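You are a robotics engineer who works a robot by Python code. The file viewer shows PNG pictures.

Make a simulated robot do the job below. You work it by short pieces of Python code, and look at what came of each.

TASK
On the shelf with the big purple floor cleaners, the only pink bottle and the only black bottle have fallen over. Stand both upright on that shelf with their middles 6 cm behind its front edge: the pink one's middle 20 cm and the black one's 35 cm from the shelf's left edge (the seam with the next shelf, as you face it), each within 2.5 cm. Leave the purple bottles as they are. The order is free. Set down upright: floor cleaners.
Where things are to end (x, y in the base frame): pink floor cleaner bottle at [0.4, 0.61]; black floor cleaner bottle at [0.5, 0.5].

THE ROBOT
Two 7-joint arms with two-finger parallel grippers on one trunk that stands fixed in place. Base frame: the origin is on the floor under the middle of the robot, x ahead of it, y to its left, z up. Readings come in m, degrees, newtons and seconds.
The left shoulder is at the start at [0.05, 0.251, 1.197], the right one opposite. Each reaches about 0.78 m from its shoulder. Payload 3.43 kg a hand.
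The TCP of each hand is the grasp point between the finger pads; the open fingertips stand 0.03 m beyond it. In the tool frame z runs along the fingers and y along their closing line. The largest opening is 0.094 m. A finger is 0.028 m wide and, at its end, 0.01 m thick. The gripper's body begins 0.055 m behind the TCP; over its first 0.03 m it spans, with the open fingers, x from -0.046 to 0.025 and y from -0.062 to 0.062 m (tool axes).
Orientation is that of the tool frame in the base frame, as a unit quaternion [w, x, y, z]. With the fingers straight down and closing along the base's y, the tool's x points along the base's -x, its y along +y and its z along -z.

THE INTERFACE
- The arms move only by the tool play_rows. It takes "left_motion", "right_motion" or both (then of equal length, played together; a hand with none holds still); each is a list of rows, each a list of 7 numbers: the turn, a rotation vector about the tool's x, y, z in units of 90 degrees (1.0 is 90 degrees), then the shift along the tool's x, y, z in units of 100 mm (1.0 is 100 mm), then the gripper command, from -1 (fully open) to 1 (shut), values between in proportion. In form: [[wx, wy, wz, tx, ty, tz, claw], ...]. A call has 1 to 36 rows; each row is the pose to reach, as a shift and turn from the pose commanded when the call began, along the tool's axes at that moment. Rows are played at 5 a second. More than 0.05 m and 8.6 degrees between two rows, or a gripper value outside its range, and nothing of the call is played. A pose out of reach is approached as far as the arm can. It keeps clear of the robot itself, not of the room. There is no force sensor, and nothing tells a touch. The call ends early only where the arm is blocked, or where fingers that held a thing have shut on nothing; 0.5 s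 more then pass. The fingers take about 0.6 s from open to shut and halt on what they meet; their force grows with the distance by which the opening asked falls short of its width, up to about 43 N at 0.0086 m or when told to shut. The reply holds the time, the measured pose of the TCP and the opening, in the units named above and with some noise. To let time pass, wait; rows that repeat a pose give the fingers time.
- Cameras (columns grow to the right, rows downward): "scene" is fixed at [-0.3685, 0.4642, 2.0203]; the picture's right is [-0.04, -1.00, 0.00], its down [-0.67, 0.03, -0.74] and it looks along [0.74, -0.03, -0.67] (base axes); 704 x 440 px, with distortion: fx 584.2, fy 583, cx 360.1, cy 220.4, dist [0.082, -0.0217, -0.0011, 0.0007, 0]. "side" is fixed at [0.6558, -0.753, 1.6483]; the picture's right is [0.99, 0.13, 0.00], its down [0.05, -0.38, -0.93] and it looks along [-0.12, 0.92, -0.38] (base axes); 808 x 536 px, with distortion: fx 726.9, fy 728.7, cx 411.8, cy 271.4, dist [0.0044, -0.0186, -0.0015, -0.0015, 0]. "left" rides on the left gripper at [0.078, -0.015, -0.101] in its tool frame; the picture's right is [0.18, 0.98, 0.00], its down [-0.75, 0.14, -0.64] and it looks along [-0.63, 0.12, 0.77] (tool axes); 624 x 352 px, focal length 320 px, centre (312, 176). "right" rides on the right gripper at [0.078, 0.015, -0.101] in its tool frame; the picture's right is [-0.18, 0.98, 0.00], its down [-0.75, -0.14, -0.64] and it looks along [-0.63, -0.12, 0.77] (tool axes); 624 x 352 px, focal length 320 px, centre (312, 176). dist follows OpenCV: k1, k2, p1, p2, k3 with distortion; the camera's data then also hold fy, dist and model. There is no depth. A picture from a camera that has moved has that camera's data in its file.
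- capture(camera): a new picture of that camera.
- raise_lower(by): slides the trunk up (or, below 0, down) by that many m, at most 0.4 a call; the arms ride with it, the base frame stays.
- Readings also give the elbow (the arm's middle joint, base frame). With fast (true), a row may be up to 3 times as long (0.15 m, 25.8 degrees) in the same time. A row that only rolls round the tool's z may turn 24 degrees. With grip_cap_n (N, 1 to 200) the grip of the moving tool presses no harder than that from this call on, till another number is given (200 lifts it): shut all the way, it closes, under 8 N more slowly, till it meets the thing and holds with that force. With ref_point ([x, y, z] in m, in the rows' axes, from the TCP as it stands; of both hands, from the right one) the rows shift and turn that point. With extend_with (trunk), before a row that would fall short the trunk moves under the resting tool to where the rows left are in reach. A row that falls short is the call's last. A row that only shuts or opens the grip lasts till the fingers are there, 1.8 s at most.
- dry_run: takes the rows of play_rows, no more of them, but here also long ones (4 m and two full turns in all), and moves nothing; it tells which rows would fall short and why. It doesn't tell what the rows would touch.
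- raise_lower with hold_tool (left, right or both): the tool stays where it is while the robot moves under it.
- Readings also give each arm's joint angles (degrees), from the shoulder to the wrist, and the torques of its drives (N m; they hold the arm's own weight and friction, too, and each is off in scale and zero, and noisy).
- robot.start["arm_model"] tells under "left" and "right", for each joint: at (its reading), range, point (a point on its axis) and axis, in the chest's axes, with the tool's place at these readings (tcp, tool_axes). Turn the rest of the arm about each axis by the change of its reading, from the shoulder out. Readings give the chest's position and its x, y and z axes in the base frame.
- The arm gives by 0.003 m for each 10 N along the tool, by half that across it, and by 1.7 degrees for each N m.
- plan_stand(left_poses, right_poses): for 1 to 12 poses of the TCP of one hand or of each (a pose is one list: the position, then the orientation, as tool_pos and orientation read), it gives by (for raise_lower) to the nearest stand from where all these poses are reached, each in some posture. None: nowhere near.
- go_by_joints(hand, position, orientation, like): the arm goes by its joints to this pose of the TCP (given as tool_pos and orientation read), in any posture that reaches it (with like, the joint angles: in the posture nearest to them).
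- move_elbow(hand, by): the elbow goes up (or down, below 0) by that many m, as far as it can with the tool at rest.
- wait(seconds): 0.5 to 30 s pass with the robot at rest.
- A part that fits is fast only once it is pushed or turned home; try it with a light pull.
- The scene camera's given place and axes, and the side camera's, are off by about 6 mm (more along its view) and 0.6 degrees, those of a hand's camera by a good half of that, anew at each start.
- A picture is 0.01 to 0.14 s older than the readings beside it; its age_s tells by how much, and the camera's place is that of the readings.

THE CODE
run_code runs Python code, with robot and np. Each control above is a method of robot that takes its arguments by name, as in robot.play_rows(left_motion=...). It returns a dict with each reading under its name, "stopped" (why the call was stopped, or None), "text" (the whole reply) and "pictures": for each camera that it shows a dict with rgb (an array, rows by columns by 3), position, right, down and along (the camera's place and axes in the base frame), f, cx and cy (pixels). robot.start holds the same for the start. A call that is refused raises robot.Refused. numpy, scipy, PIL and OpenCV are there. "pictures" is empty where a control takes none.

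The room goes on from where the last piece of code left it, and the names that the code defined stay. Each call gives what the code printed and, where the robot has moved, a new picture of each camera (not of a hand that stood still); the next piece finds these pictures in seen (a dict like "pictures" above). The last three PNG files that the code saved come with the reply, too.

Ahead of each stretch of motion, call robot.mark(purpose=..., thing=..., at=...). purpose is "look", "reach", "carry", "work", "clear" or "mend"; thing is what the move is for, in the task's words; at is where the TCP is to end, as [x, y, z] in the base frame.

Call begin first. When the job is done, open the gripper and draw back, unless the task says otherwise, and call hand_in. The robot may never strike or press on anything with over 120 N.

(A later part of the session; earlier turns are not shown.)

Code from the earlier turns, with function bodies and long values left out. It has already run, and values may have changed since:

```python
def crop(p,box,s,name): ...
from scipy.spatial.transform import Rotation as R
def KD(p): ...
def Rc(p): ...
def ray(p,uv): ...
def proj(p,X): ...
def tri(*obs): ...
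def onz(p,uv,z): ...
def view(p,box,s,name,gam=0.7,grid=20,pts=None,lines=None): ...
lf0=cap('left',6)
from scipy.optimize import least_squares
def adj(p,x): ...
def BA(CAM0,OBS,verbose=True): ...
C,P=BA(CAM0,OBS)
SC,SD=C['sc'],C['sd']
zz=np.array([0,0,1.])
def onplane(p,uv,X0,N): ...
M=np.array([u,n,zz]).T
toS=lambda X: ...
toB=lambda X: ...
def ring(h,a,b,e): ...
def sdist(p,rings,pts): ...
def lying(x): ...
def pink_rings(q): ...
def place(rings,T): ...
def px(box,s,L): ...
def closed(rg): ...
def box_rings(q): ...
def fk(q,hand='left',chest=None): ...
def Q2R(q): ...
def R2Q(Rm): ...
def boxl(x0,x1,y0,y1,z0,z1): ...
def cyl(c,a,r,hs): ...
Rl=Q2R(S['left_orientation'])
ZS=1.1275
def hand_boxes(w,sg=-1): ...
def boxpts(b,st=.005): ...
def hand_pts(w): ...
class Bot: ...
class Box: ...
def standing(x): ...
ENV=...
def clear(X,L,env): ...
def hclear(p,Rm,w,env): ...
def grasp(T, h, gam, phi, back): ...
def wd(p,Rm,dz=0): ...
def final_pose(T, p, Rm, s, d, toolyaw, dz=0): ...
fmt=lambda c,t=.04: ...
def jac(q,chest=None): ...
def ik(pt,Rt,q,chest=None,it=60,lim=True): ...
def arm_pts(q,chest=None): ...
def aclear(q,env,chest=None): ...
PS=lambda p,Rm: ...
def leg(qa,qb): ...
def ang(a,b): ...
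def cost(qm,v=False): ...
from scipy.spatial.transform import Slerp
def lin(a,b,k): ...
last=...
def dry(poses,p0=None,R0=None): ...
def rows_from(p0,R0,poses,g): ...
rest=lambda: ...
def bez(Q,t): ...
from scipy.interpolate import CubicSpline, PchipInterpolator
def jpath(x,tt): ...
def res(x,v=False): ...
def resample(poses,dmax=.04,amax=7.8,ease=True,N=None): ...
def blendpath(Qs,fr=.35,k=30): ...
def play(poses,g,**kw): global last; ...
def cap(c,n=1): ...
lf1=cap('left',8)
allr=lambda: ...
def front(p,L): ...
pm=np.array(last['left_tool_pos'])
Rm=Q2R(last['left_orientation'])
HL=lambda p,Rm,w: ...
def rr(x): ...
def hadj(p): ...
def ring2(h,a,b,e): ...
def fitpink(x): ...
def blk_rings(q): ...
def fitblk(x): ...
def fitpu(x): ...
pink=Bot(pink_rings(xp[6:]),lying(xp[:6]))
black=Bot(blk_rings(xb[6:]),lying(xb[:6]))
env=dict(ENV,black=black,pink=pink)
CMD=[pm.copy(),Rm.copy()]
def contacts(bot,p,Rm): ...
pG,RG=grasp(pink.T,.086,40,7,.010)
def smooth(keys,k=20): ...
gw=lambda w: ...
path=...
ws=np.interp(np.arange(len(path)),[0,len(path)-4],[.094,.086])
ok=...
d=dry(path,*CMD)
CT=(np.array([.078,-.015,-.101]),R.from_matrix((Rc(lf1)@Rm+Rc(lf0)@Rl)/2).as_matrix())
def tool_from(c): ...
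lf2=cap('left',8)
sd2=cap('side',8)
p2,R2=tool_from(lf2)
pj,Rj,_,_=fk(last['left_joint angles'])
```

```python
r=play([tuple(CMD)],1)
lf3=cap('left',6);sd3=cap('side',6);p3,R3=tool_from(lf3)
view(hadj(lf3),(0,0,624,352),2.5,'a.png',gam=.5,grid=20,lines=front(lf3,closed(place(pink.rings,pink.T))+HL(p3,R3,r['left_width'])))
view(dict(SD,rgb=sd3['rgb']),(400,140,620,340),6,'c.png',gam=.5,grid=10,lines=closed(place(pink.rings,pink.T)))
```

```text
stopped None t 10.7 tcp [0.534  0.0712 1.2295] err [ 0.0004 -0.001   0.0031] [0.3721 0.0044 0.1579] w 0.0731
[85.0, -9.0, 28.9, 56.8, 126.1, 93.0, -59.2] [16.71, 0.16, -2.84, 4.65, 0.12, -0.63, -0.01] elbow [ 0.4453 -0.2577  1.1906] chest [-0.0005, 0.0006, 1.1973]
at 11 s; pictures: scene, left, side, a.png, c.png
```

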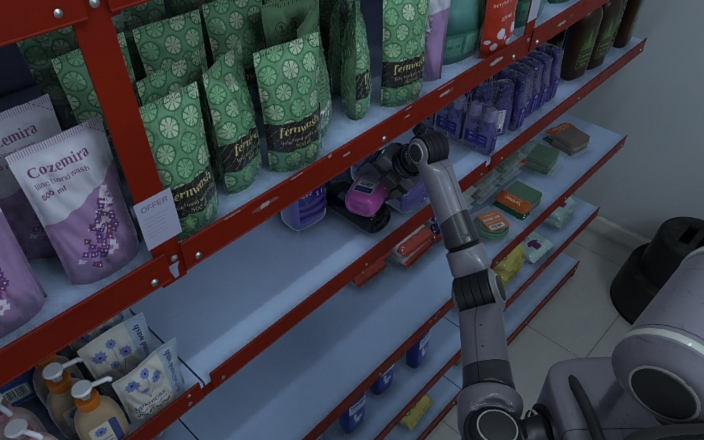

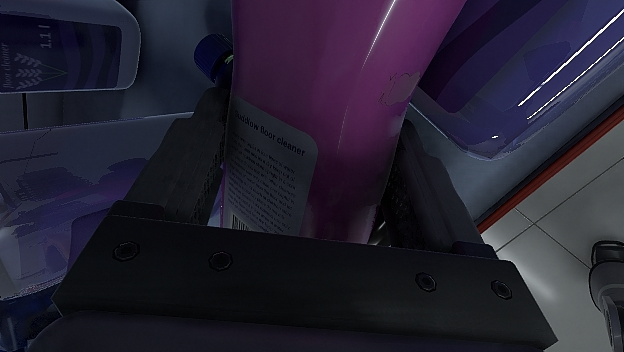

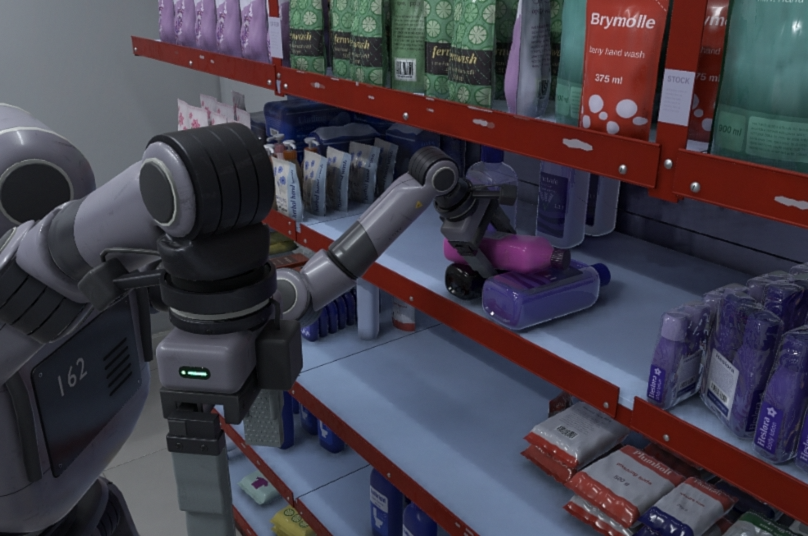

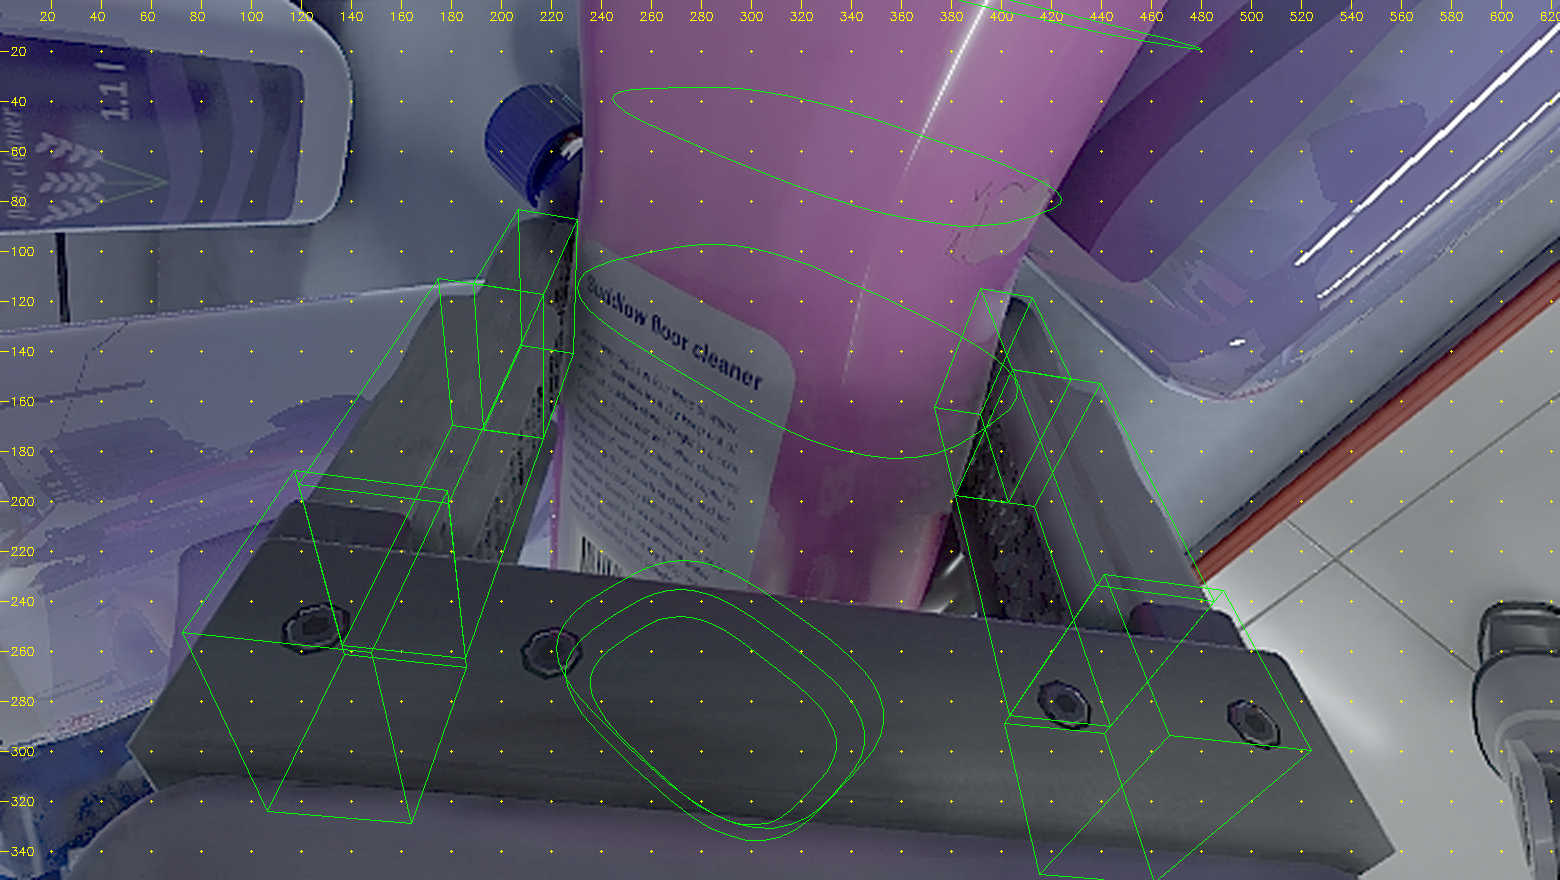

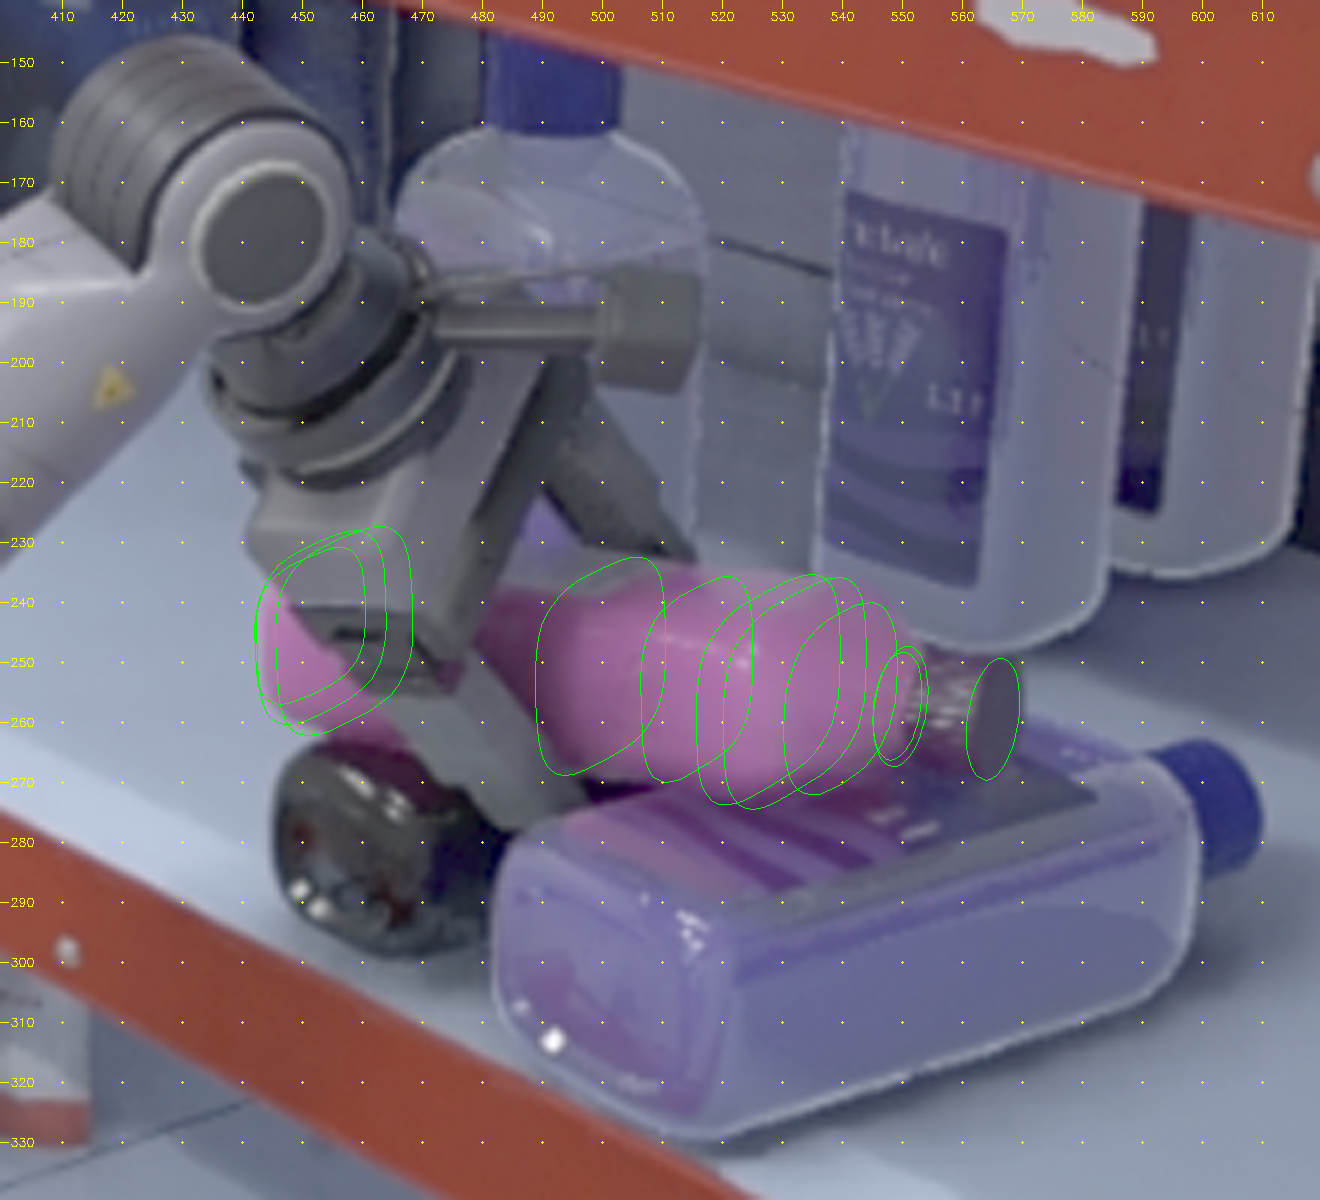

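```python
pm=np.array(last['left_tool_pos']);Rm=Q2R(last['left_orientation'])
pm=(pm+p3)/2;Rm=R.from_matrix([Rm,R3]).mean().as_matrix()
CMD=[pm.copy(),Rm.copy()]
IH=[Rm.T@(pink.T[0]-pm)+[0,-.0012,0],Rm.T@pink.T[1]];print(IH)
held=lambda p,Rr:(p+Rr@IH[0],Rr@IH[1])
def bclear(bot,p,Rr,env):
    T=held(p,Rr);return {k:v[0] for k,v in clear(bot.sub@T[1].T+T[0],None,env).items() if v[0]<.035}
pF,RF,TF=final_pose(held(pm,Rm),pm,Rm,.2005,.06,40)
print(TF[0])
ax=pink.T[1][:,2]
R1=R.from_rotvec(ax*np.radians(9)).as_matrix()@Rm
sl=Slerp([0,1],R.from_matrix([R1,RF]))
keys=[(pm,Rm),(pm+M@[0,-.012,.022],R1),(toB([.47,.035,1.275]),sl(.22).as_matrix()),(toB([.34,.03,1.268]),sl(.68).as_matrix()),(pF+M@[.02,-.005,.035],sl(.98).as_matrix()),(pF+[0,0,.016],RF)]
path=resample(smooth(keys),dmax=.024,amax=5)
e2=dict(ENV,black=black);q=np.array(last['left_joint angles'])
for p,Rr in path:
    q,e=ik(p,Rr,q);print(toS(p).round(3),q.round(),fmt(hclear(p,Rr,.073,e2),.03),bclear(pink,p,Rr,e2),aclear(q,e2))
print(len(path),dry(path+[(pF,RF),(pF-.075*RF[:,2],RF)],*CMD))
```

```text
[array([-0.0862,  0.0004,  0.0018]), array([[-0.076 ,  0.0962,  0.9925],
       [-0.7625, -0.647 ,  0.0044],
       [ 0.6426, -0.7564,  0.1225]])]
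[0.3994 0.6109 1.1275]
[0.534 0.069 1.236] [ 84. -10.  28.  59. 125.  92. -60.] {'upper': (0.0193, 'wrist'), 'purp': (0.0064, 'f+1_0'), 'black': (0.0042, 'f+1_0')} {'purp': 0.0066, 'black': 0.0029} (0.023, 'upper')
[0.534 0.063 1.248] [ 82. -11.  25.  63. 124.  91. -61.] {'upper': (0.0293, 'wrist'), 'purp': (0.0114, 'f+1_0'), 'black': (0.0096, 'f+1_0')} {'purp': 0.0183, 'black': 0.0146} (0.033, 'upper')
[0.53  0.055 1.258] [ 80. -13.  22.  68. 122.  90. -60.] {'purp': (0.0203, 'f+1_0'), 'black': (0.0154, 'f+1_0')} {'purp': 0.0292, 'black': 0.0241} (0.047, 'upper')
[0.517 0.047 1.265] [ 77. -14.  21.  74. 121.  89. -59.] {'black': (0.0189, 'f+1_0')} {'black': 0.0307} (0.059, 'upper')
[0.502 0.042 1.27 ] [ 75. -14.  21.  80. 120.  88. -58.] {'black': (0.023, 'f+1_0')} {} (0.069, 'upper')
[0.486 0.038 1.273] [ 73. -15.  21.  85. 120.  87. -57.] {'upper': (0.0265, 'cam'), 'black': (0.0266, 'f+1_0')} {} (0.078, 'upper')
[0.472 0.035 1.275] [ 71. -15.  21.  89. 120.  86. -55.] {'upper': (0.025, 'cam'), 'black': (0.029, 'f+1_0')} {} (0.086, 'upper')
[0.458 0.034 1.275] [ 69. -15.  20.  93. 119.  83. -53.] {'upper': (0.027, 'cam')} {} (0.095, 'upper')
[0.445 0.033 1.275] [ 67. -15.  20.  96. 119.  81. -50.] {'upper': (0.0296, 'cam')} {} (0.104, 'upper')
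[0.432 0.032 1.274] [ 64. -15.  20.  99. 119.  78. -47.] {} {} (0.112, 'upper')
[0.419 0.032 1.274] [ 62. -15.  20. 102. 118.  76. -44.] {} {} (0.119, 'upper')
[0.407 0.031 1.273] [ 61. -14.  20. 104. 117.  73. -40.] {} {} (0.126, 'upper')
[0.394 0.031 1.272] [ 59. -14.  20. 106. 117.  71. -36.] {} {} (0.133, 'upper')
[0.38  0.03  1.271] [ 57. -14.  20. 108. 116.  68. -32.] {} {} (0.139, 'upper')
[0.367 0.03  1.27 ] [ 55. -13.  21. 109. 115.  66. -28.] {} {} (0.145, 'upper')
[0.352 0.03  1.269] [ 54. -12.  21. 110. 114.  64. -23.] {} {} (0.15, 'upper')
[0.337 0.03  1.268] [ 52. -12.  22. 111. 112.  61. -18.] {} {} (0.155, 'upper')
[0.322 0.031 1.266] [ 51. -11.  23. 112. 111.  59. -13.] {} {} (0.149, 'lip')
[0.307 0.032 1.265] [ 50. -10.  24. 112. 109.  57.  -7.] {} {'upper': 0.0343} (0.141, 'lip')
[0.291 0.034 1.263] [ 49.  -9.  26. 112. 107.  55.  -2.] {} {'upper': 0.034} (0.132, 'lip')
[0.275 0.036 1.26 ] [ 49.  -8.  27. 112. 105.  54.   5.] {} {} (0.122, 'lip')
[0.256 0.04  1.256] [ 48.  -6.  29. 111. 103.  52.  11.] {} {} (0.111, 'lip')
[0.234 0.044 1.25 ] [ 47.  -5.  31. 111. 102.  51.  17.] {} {} (0.098, 'lip')
[0.215 0.048 1.238] [ 45.  -3.  34. 110. 103.  49.  21.] {} {'deck': 0.0244} (0.083, 'lip')
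[0.208 0.05  1.229] [ 44.  -3.  35. 110. 103.  48.  22.] {'lip': (0.0294, 'box')} {'deck': 0.016, 'lip': 0.034} (0.076, 'lip')
25 every row is in reach
at 11 s; pictures: scene, side
```

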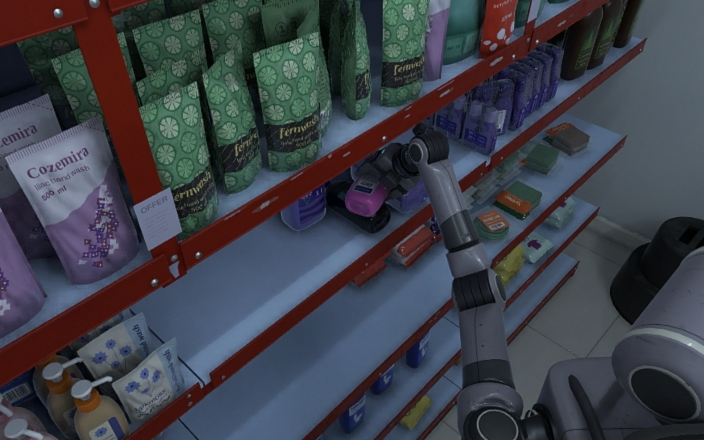

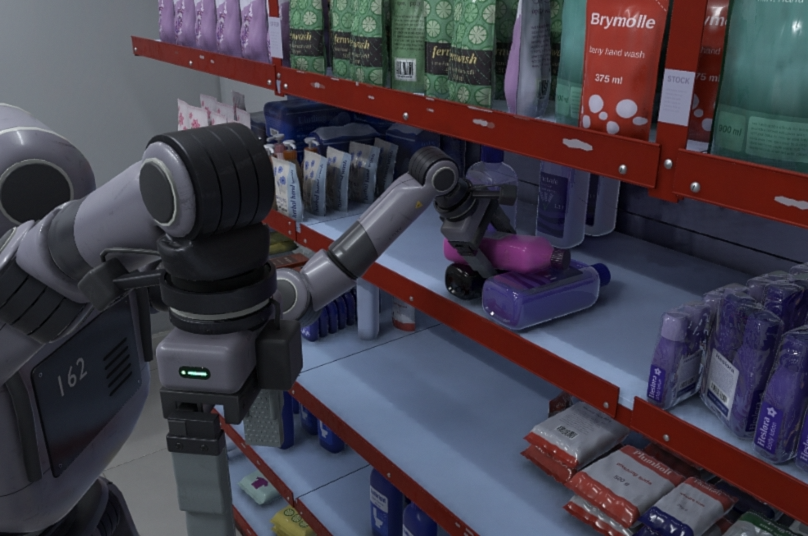

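```python
robot.mark(purpose='carry',thing='pink floor cleaner bottle',at=[float(v) for v in pF])
r=play(path,1)
def snap(k=6):
    l=cap('left',k);a=dict(SC,rgb=cap('scene',k)['rgb']);b=dict(SD,rgb=cap('side',k)['rgb']);p,Rt=tool_from(l)
    pj,Rj,_,_=fk(last['left_joint angles'],chest=last['chest position'])
    p=(p+np.array(last['left_tool_pos']))/2;Rt=R.from_matrix([Rt,Q2R(last['left_orientation'])]).mean().as_matrix()
    l['position']=p+Rt@CT[0];l['right'],l['down'],l['along']=CT[1]@Rt.T
    return hadj(l),a,b,p,Rt
L4,A4,B4,p4,R4=snap()
rg=closed(place(pink.rings,held(p4,R4)))
view(L4,(0,0,624,352),2.5,'a.png',gam=.5,grid=20,lines=front(L4,rg))
view(A4,(190,190,350,350),7,'b.png',gam=.5,grid=10,lines=rg)
view(B4,(310,100,450,280),6,'c.png',gam=.5,grid=10,lines=rg)
```

```text
stopped None t 16.8 tcp [0.2096 0.052  1.2275] err [ 0.0017  0.0019 -0.0013] [-0.2575  0.077  -0.0703] w 0.0727
[42.4, 0.3, 32.3, 109.9, 105.0, 51.5, 23.2] [13.66, 4.32, -4.39, 5.72, -0.64, -1.78, -0.05] elbow [ 0.3512 -0.2816  0.9888] chest [-0.0001, 0.0011, 1.197]
at 17 s; pictures: scene, left, side, a.png, b.png, c.png
```

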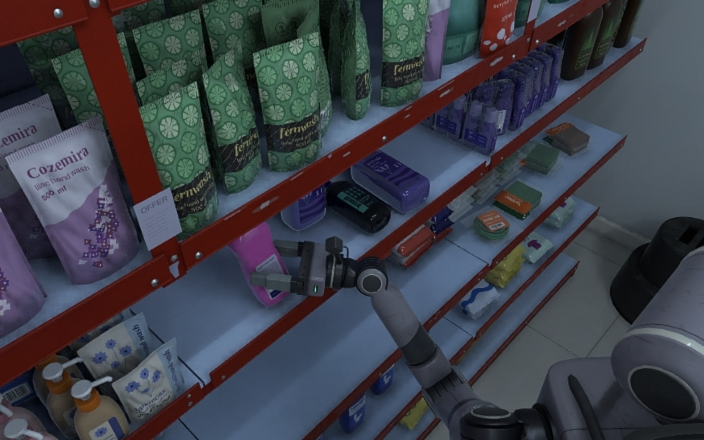

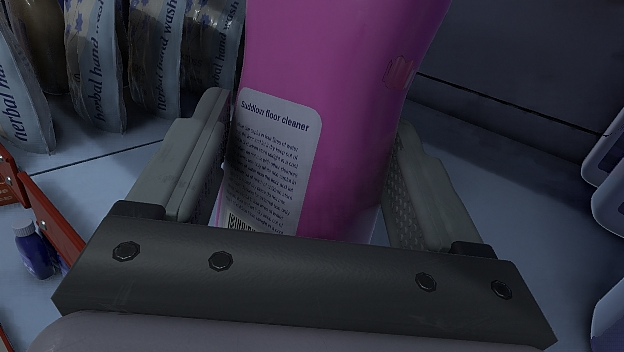

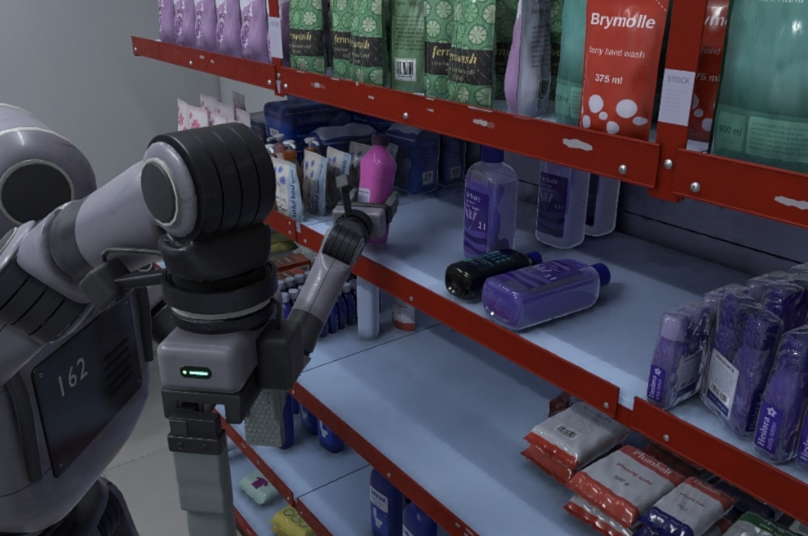

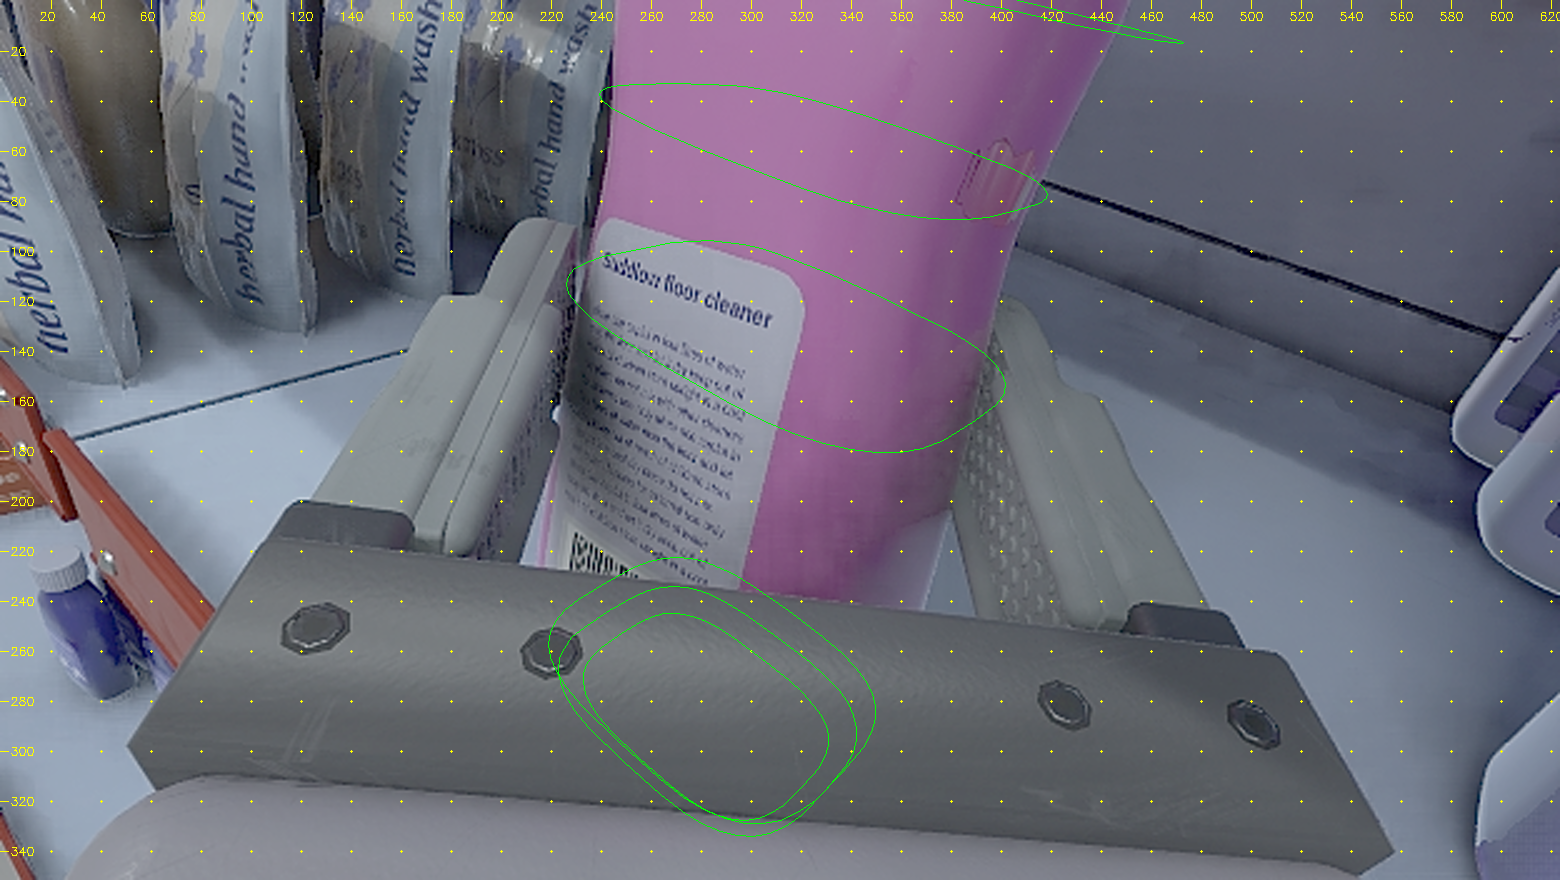

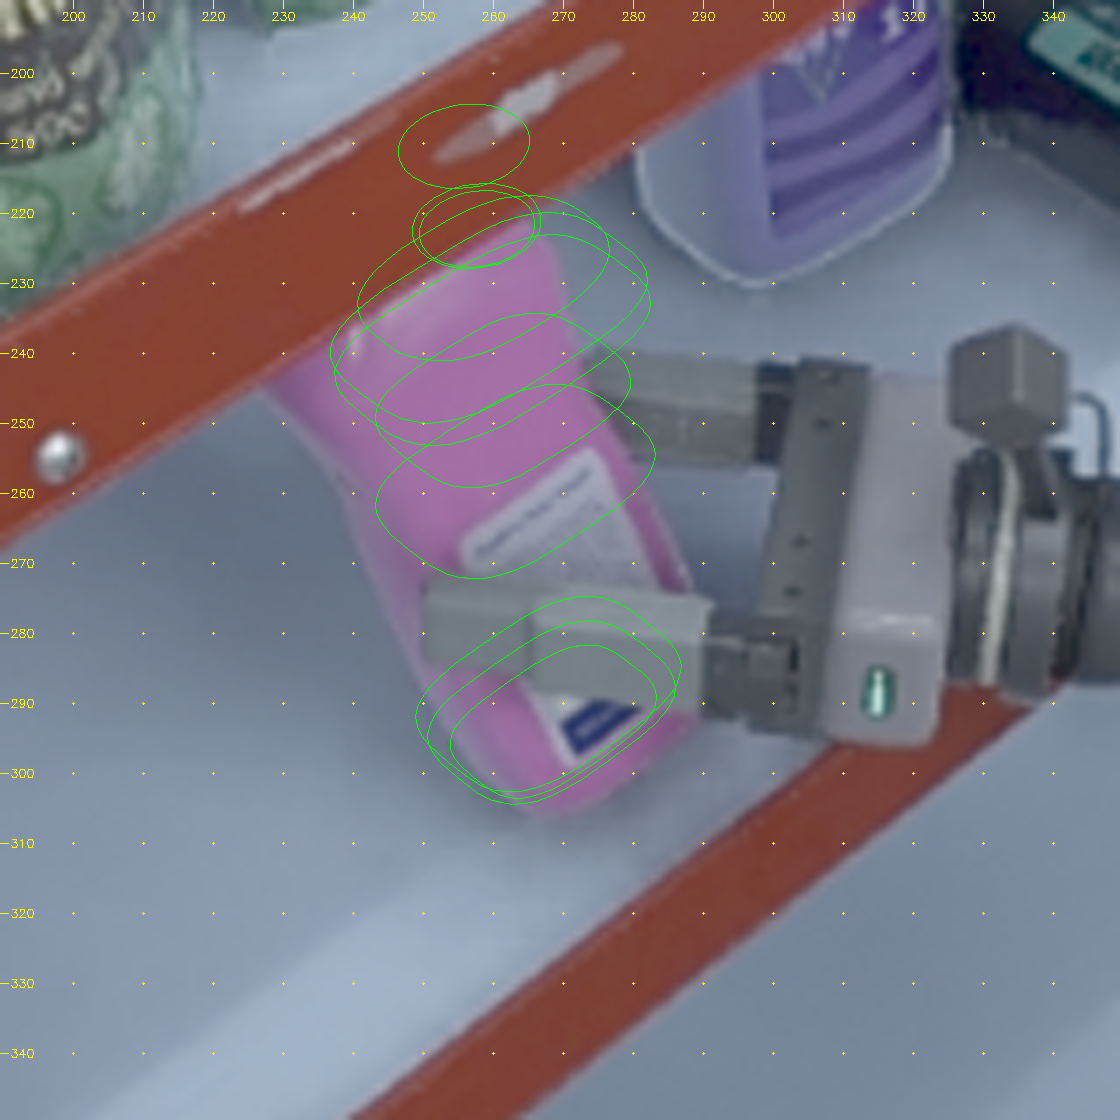

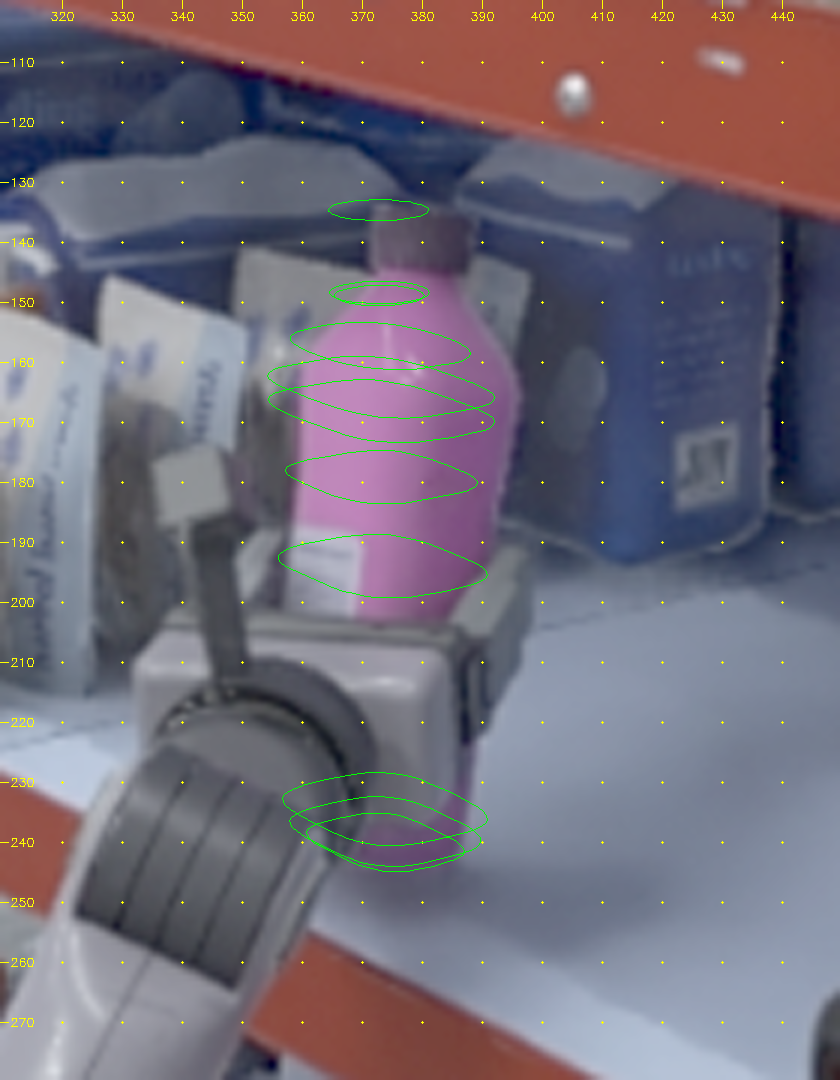

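```python
a_=px((190,190),7,[(265,395),(305,442),(342,490),(360,540),(390,610),(425,690),(465,755),(505,795),(555,813),(600,803),(650,770),(690,735),(692,580),(660,520),(625,450),(592,395),(572,330),(560,270),(545,228)])
b_=px((310,100),6,[(372,225),(374,265),(385,204),(430,200),(470,215),(472,250),(460,288),(490,330),(515,380),(517,415),(503,470),(495,540),(478,720),(470,800),(288,590),(296,500),(300,430),(300,380),(320,335),(355,298)])
l_=px((0,0),2.5,[(616,20),(611,120),(600,200),(580,310),(545,480),(535,555),(1110,15),(1065,115),(1025,215),(997,300),(965,440),(925,595)])
T0=held(p4,R4)
def perturb(T,x,h=.09):
    c=T[0]+T[1][:,2]*h;Rn=R.from_rotvec(x[3:6]).as_matrix()@T[1];return c+x[:3]-Rn[:,2]*h,Rn
def f(x):
    T=perturb(T0,x);rg=place(pink.rings,T)
    return np.r_[sdist(A4,rg,a_),sdist(B4,rg,b_),sdist(L4,rg,l_)/3,x[:3]/.004]
o=least_squares(f,np.zeros(6),x_scale=[.003]*3+[.03]*3,loss='soft_l1');print(o.x[:3]@R4,np.degrees(o.x[3:])@R4,o.cost)
T4=perturb(T0,o.x);print(toS(T4[0]),T4[1][:,2]@M,np.degrees(np.arccos(T4[1][2,2])))
IH=[R4.T@(T4[0]-p4),R4.T@T4[1]];print(IH)
W=pink.P@T4[1].T+T4[0];print('lowest',toS(W[W[:,2].argmin()]))
pink.T=T4;print(contacts(pink,p4,R4))
rg=closed(place(pink.rings,T4))
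view(L4,(0,0,624,352),2.5,'a.png',gam=.5,grid=20,lines=front(L4,rg+[toB([[0,0,ZS],[0,.2,ZS]]),toB([[.014,-.002,1.141],[.15,-.002,1.141]])]),pts=[P['shL'],P['n1'],P['n2']])
view(A4,(190,190,350,350),7,'b.png',gam=.5,grid=10,lines=rg)
view(B4,(310,100,450,280),6,'c.png',gam=.5,grid=10,lines=rg)
for ty in(40,25,10):
    a,b,_=final_pose(T4,p4,R4,.2005,.06,ty);print(ty,fmt(hclear(a,b,.094,ENV)))
```

```text
[-0.0023 -0.0002  0.0062] [ -1.2611 -14.6791   2.345 ] 11.02381356620969
[0.209  0.0472 1.1439] [-0.1258  0.2274  0.9656] 15.063365230610374
[array([-0.0827, -0.0039, -0.0142]), array([[-0.2078,  0.3093,  0.928 ],
       [-0.7543, -0.6547,  0.0493],
       [ 0.6228, -0.6897,  0.3693]])]
lowest [0.1868 0.0635 1.1372]
(array([0.0073, 0.0374, 0.0156]), array([-0.0131, -0.0366,  0.0196]))
40 {'deck': (0.0028, 'box'), 'lip': (-0.0024, 'box')}
25 {'deck': (0.0098, 'box'), 'lip': (-0.0013, 'box')}
10 {'deck': (0.014, 'box'), 'lip': (-0.0003, 'box')}
at 17 s; pictures: a.png, b.png, c.png
```

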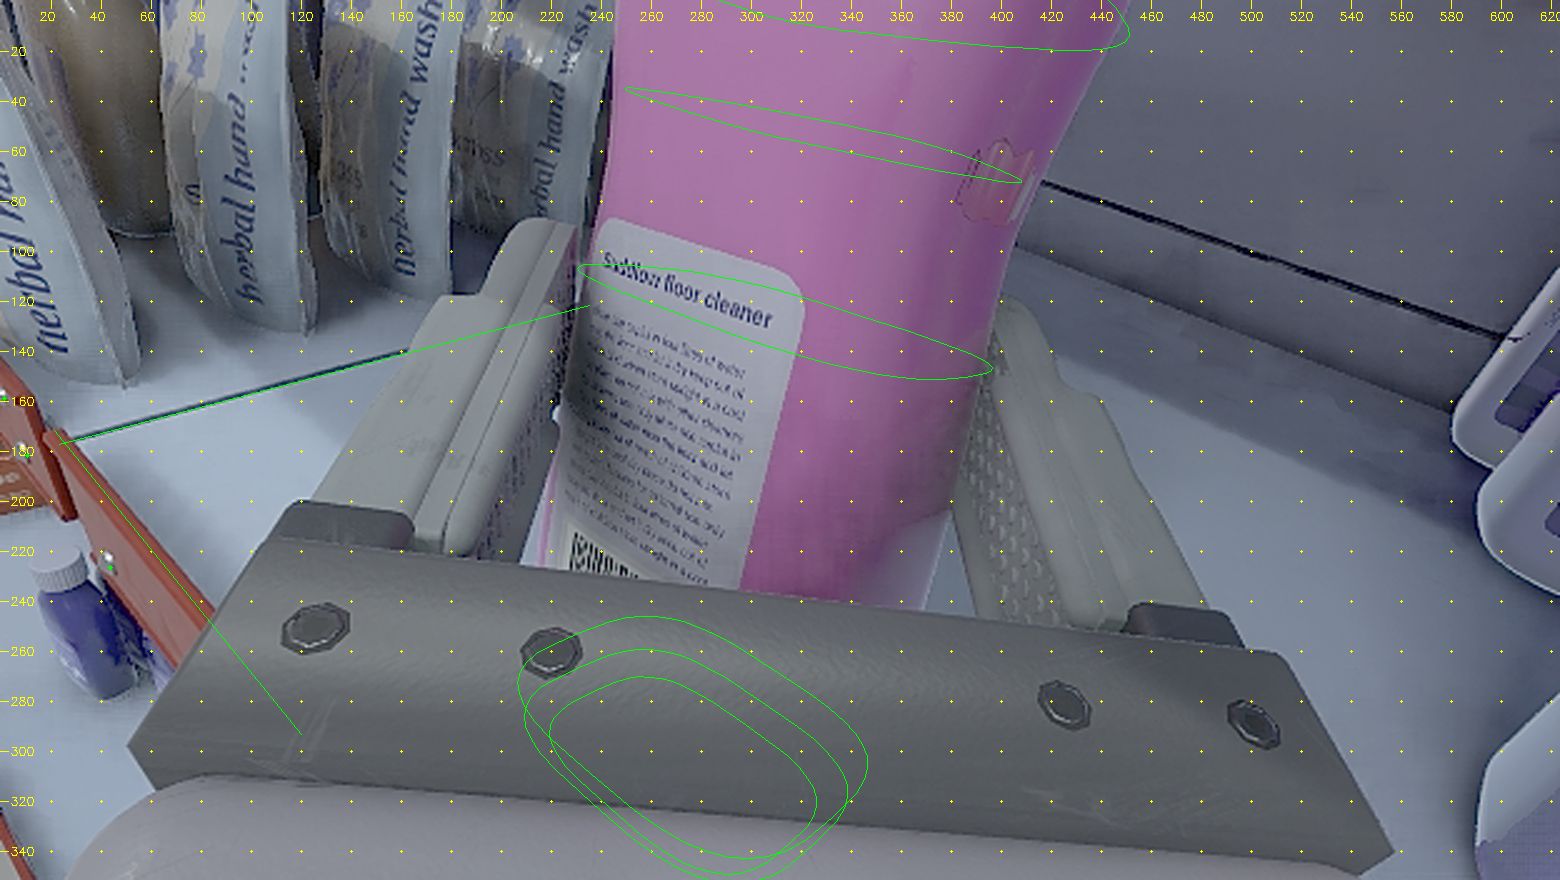

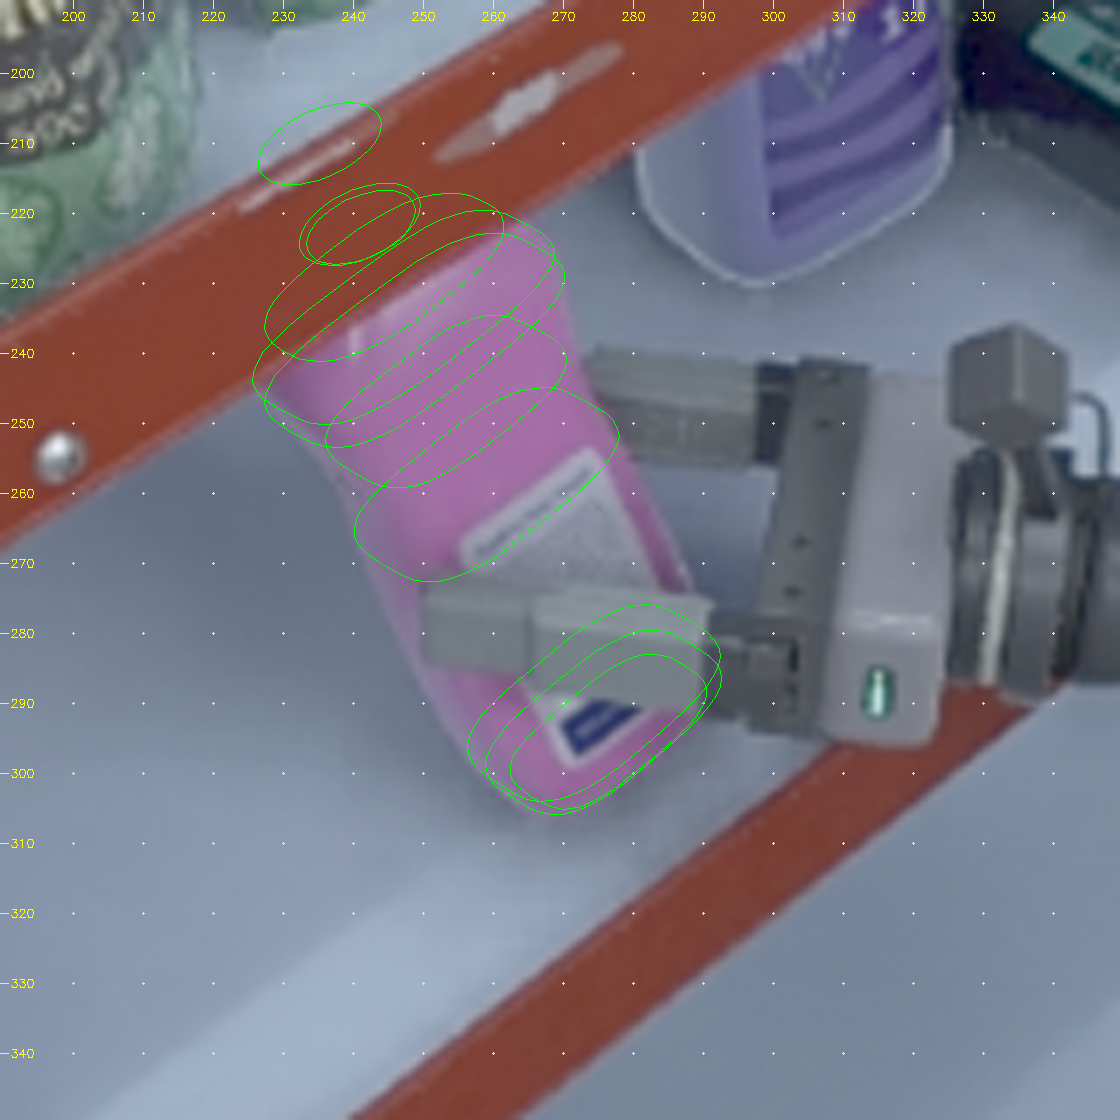

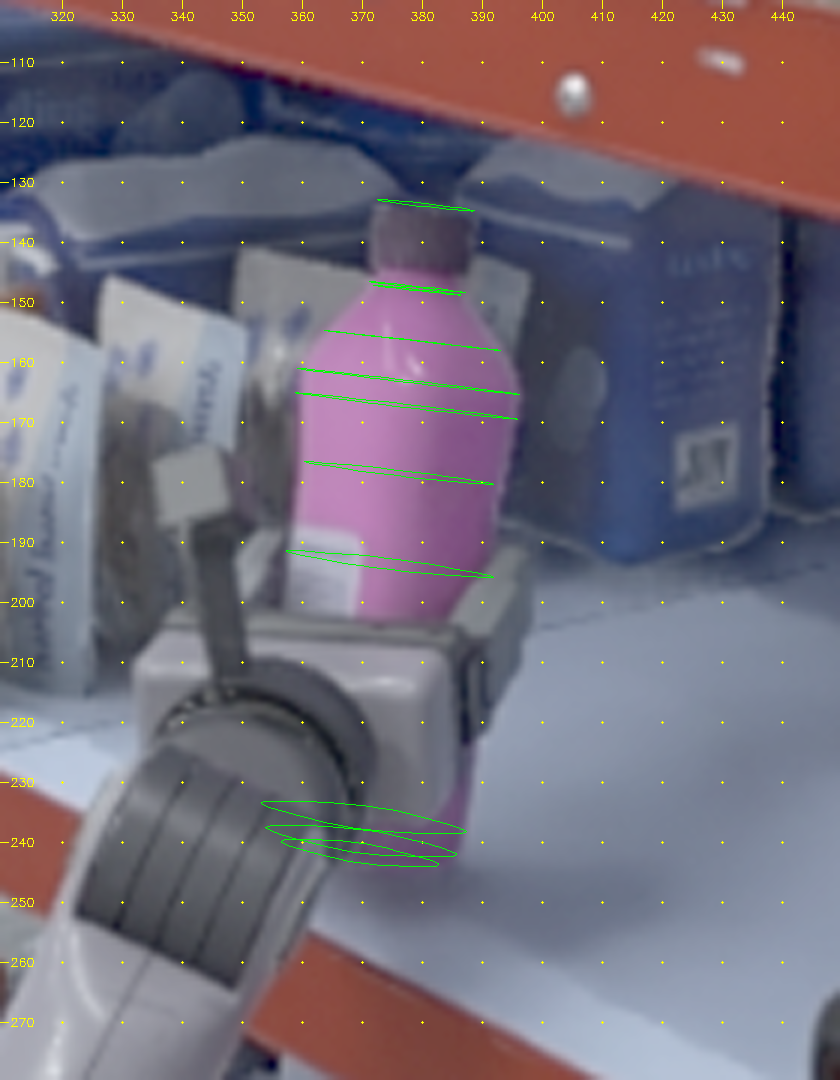

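```python
CMD=[p4.copy(),R4.copy()]
ct=np.array([0,0,.018]);cw=p4+R4@ct;cb=T4[1].T@(cw-T4[0]);print('pivot in bottle',cb)
axv=np.cross(T4[1][:,2],zz);tilt=np.arcsin(np.linalg.norm(axv));axv/=np.linalg.norm(axv)
lowb=pink.P[(pink.P@(R.from_rotvec(axv*tilt*.5).as_matrix()@T4[1]).T)[:,2].argmin()]
Rup=R.from_rotvec(axv*tilt).as_matrix()@T4[1]
edge=toB([.1995,.061,ZS])+Rup@lowb
def rock(fr,hp,dz):
    Rb=R.from_rotvec(axv*tilt*fr).as_matrix()@T4[1];o_=edge-Rb@lowb
    o_[2]+=ZS-(pink.P@Rb.T+o_)[:,2].min()+dz
    Rh=R.from_rotvec(axv*np.radians(hp)).as_matrix()@R4
    return o_+Rb@cb-Rh@ct,Rh
path=[((p4+rock(.2,3,.005)[0])/2,rock(.1,1.5,0)[1]),rock(.2,3,.004),rock(.23,3.5,-.001),rock(.45,3.5,-.0018),rock(.65,3.5,-.002),rock(.85,3.5,-.002),rock(1,3.5,-.002)]
for p,Rr in path: print(toS(p),fmt(hclear(p,Rr,.094,ENV)))
print(dry(path,*CMD))
```

```text
pivot in bottle [-0.      0.0009  0.0888]
[0.2055 0.0581 1.2248] {'deck': (0.0371, 'box'), 'lip': (0.0225, 'box')}
[0.2016 0.0633 1.2209] {'deck': (0.0307, 'box'), 'lip': (0.0162, 'box')}
[0.202  0.0627 1.2156] {'deck': (0.0247, 'box'), 'lip': (0.0102, 'box')}
[0.2045 0.058  1.2142] {'deck': (0.0234, 'box'), 'lip': (0.0088, 'box')}
[0.2069 0.0538 1.2132] {'deck': (0.0227, 'box'), 'lip': (0.0079, 'box')}
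[0.2092 0.0497 1.2121] {'deck': (0.0227, 'box'), 'lip': (0.0078, 'box')}
[0.2109 0.0466 1.2111] {'deck': (0.0223, 'box'), 'lip': (0.0072, 'box')}
every row is in reach
at 17 s; pictures: scene, side
```

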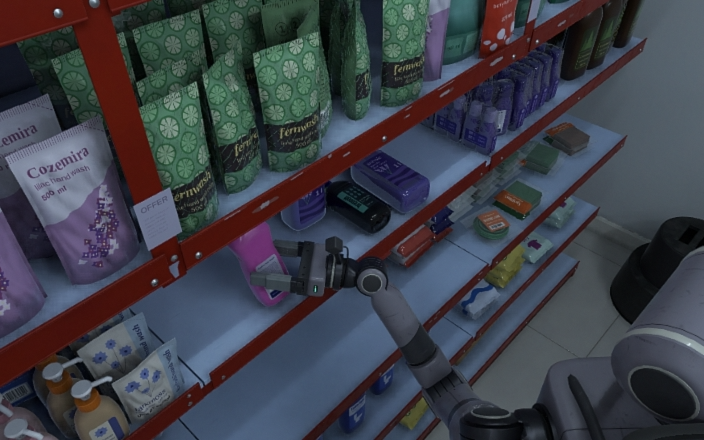

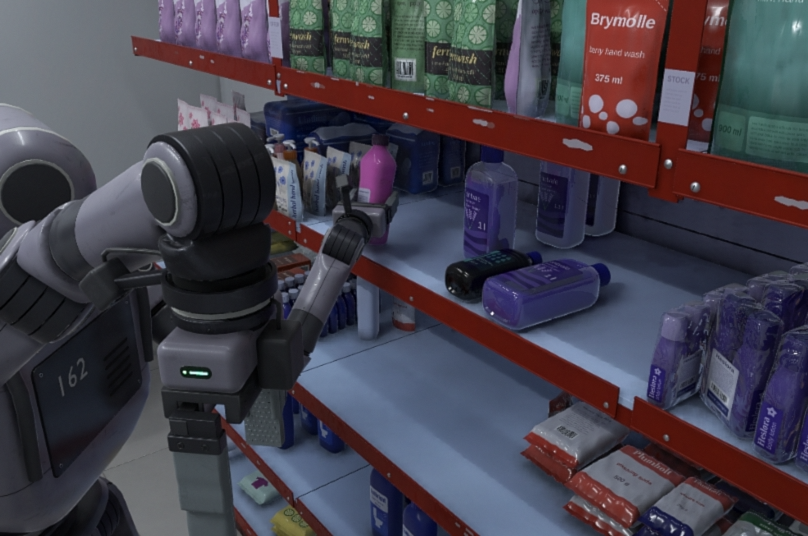

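```python
robot.mark(purpose='carry',thing='pink floor cleaner bottle',at=[float(v) for v in path[-1][0]])
r=play(path,1)
L5,A5,B5,p5,R5=snap()
Tup=(toB([.1995,.061,ZS]),Rup)
rg=closed(place(pink.rings,Tup))
view(L5,(0,0,624,352),2.5,'a.png',gam=.5,grid=20,lines=front(L5,rg))
view(A5,(190,190,350,350),7,'b.png',gam=.5,grid=10,lines=rg)
view(B5,(310,100,450,280),6,'c.png',gam=.5,grid=10,lines=rg)
```

```text
stopped None t 18.6 tcp [0.2094 0.046  1.2161] err [-0.0015 -0.0006  0.005 ] [0.5126 0.0904 0.0454] w 0.0726
[37.5, -0.2, 32.3, 111.1, 102.0, 48.0, 29.9] [8.95, 1.25, -1.55, 4.23, -0.14, 0.16, -0.09] elbow [ 0.3375 -0.2976  0.9712] chest [-0.0005, 0.0004, 1.1971]
at 19 s; pictures: scene, left, side, a.png, b.png, c.png
```

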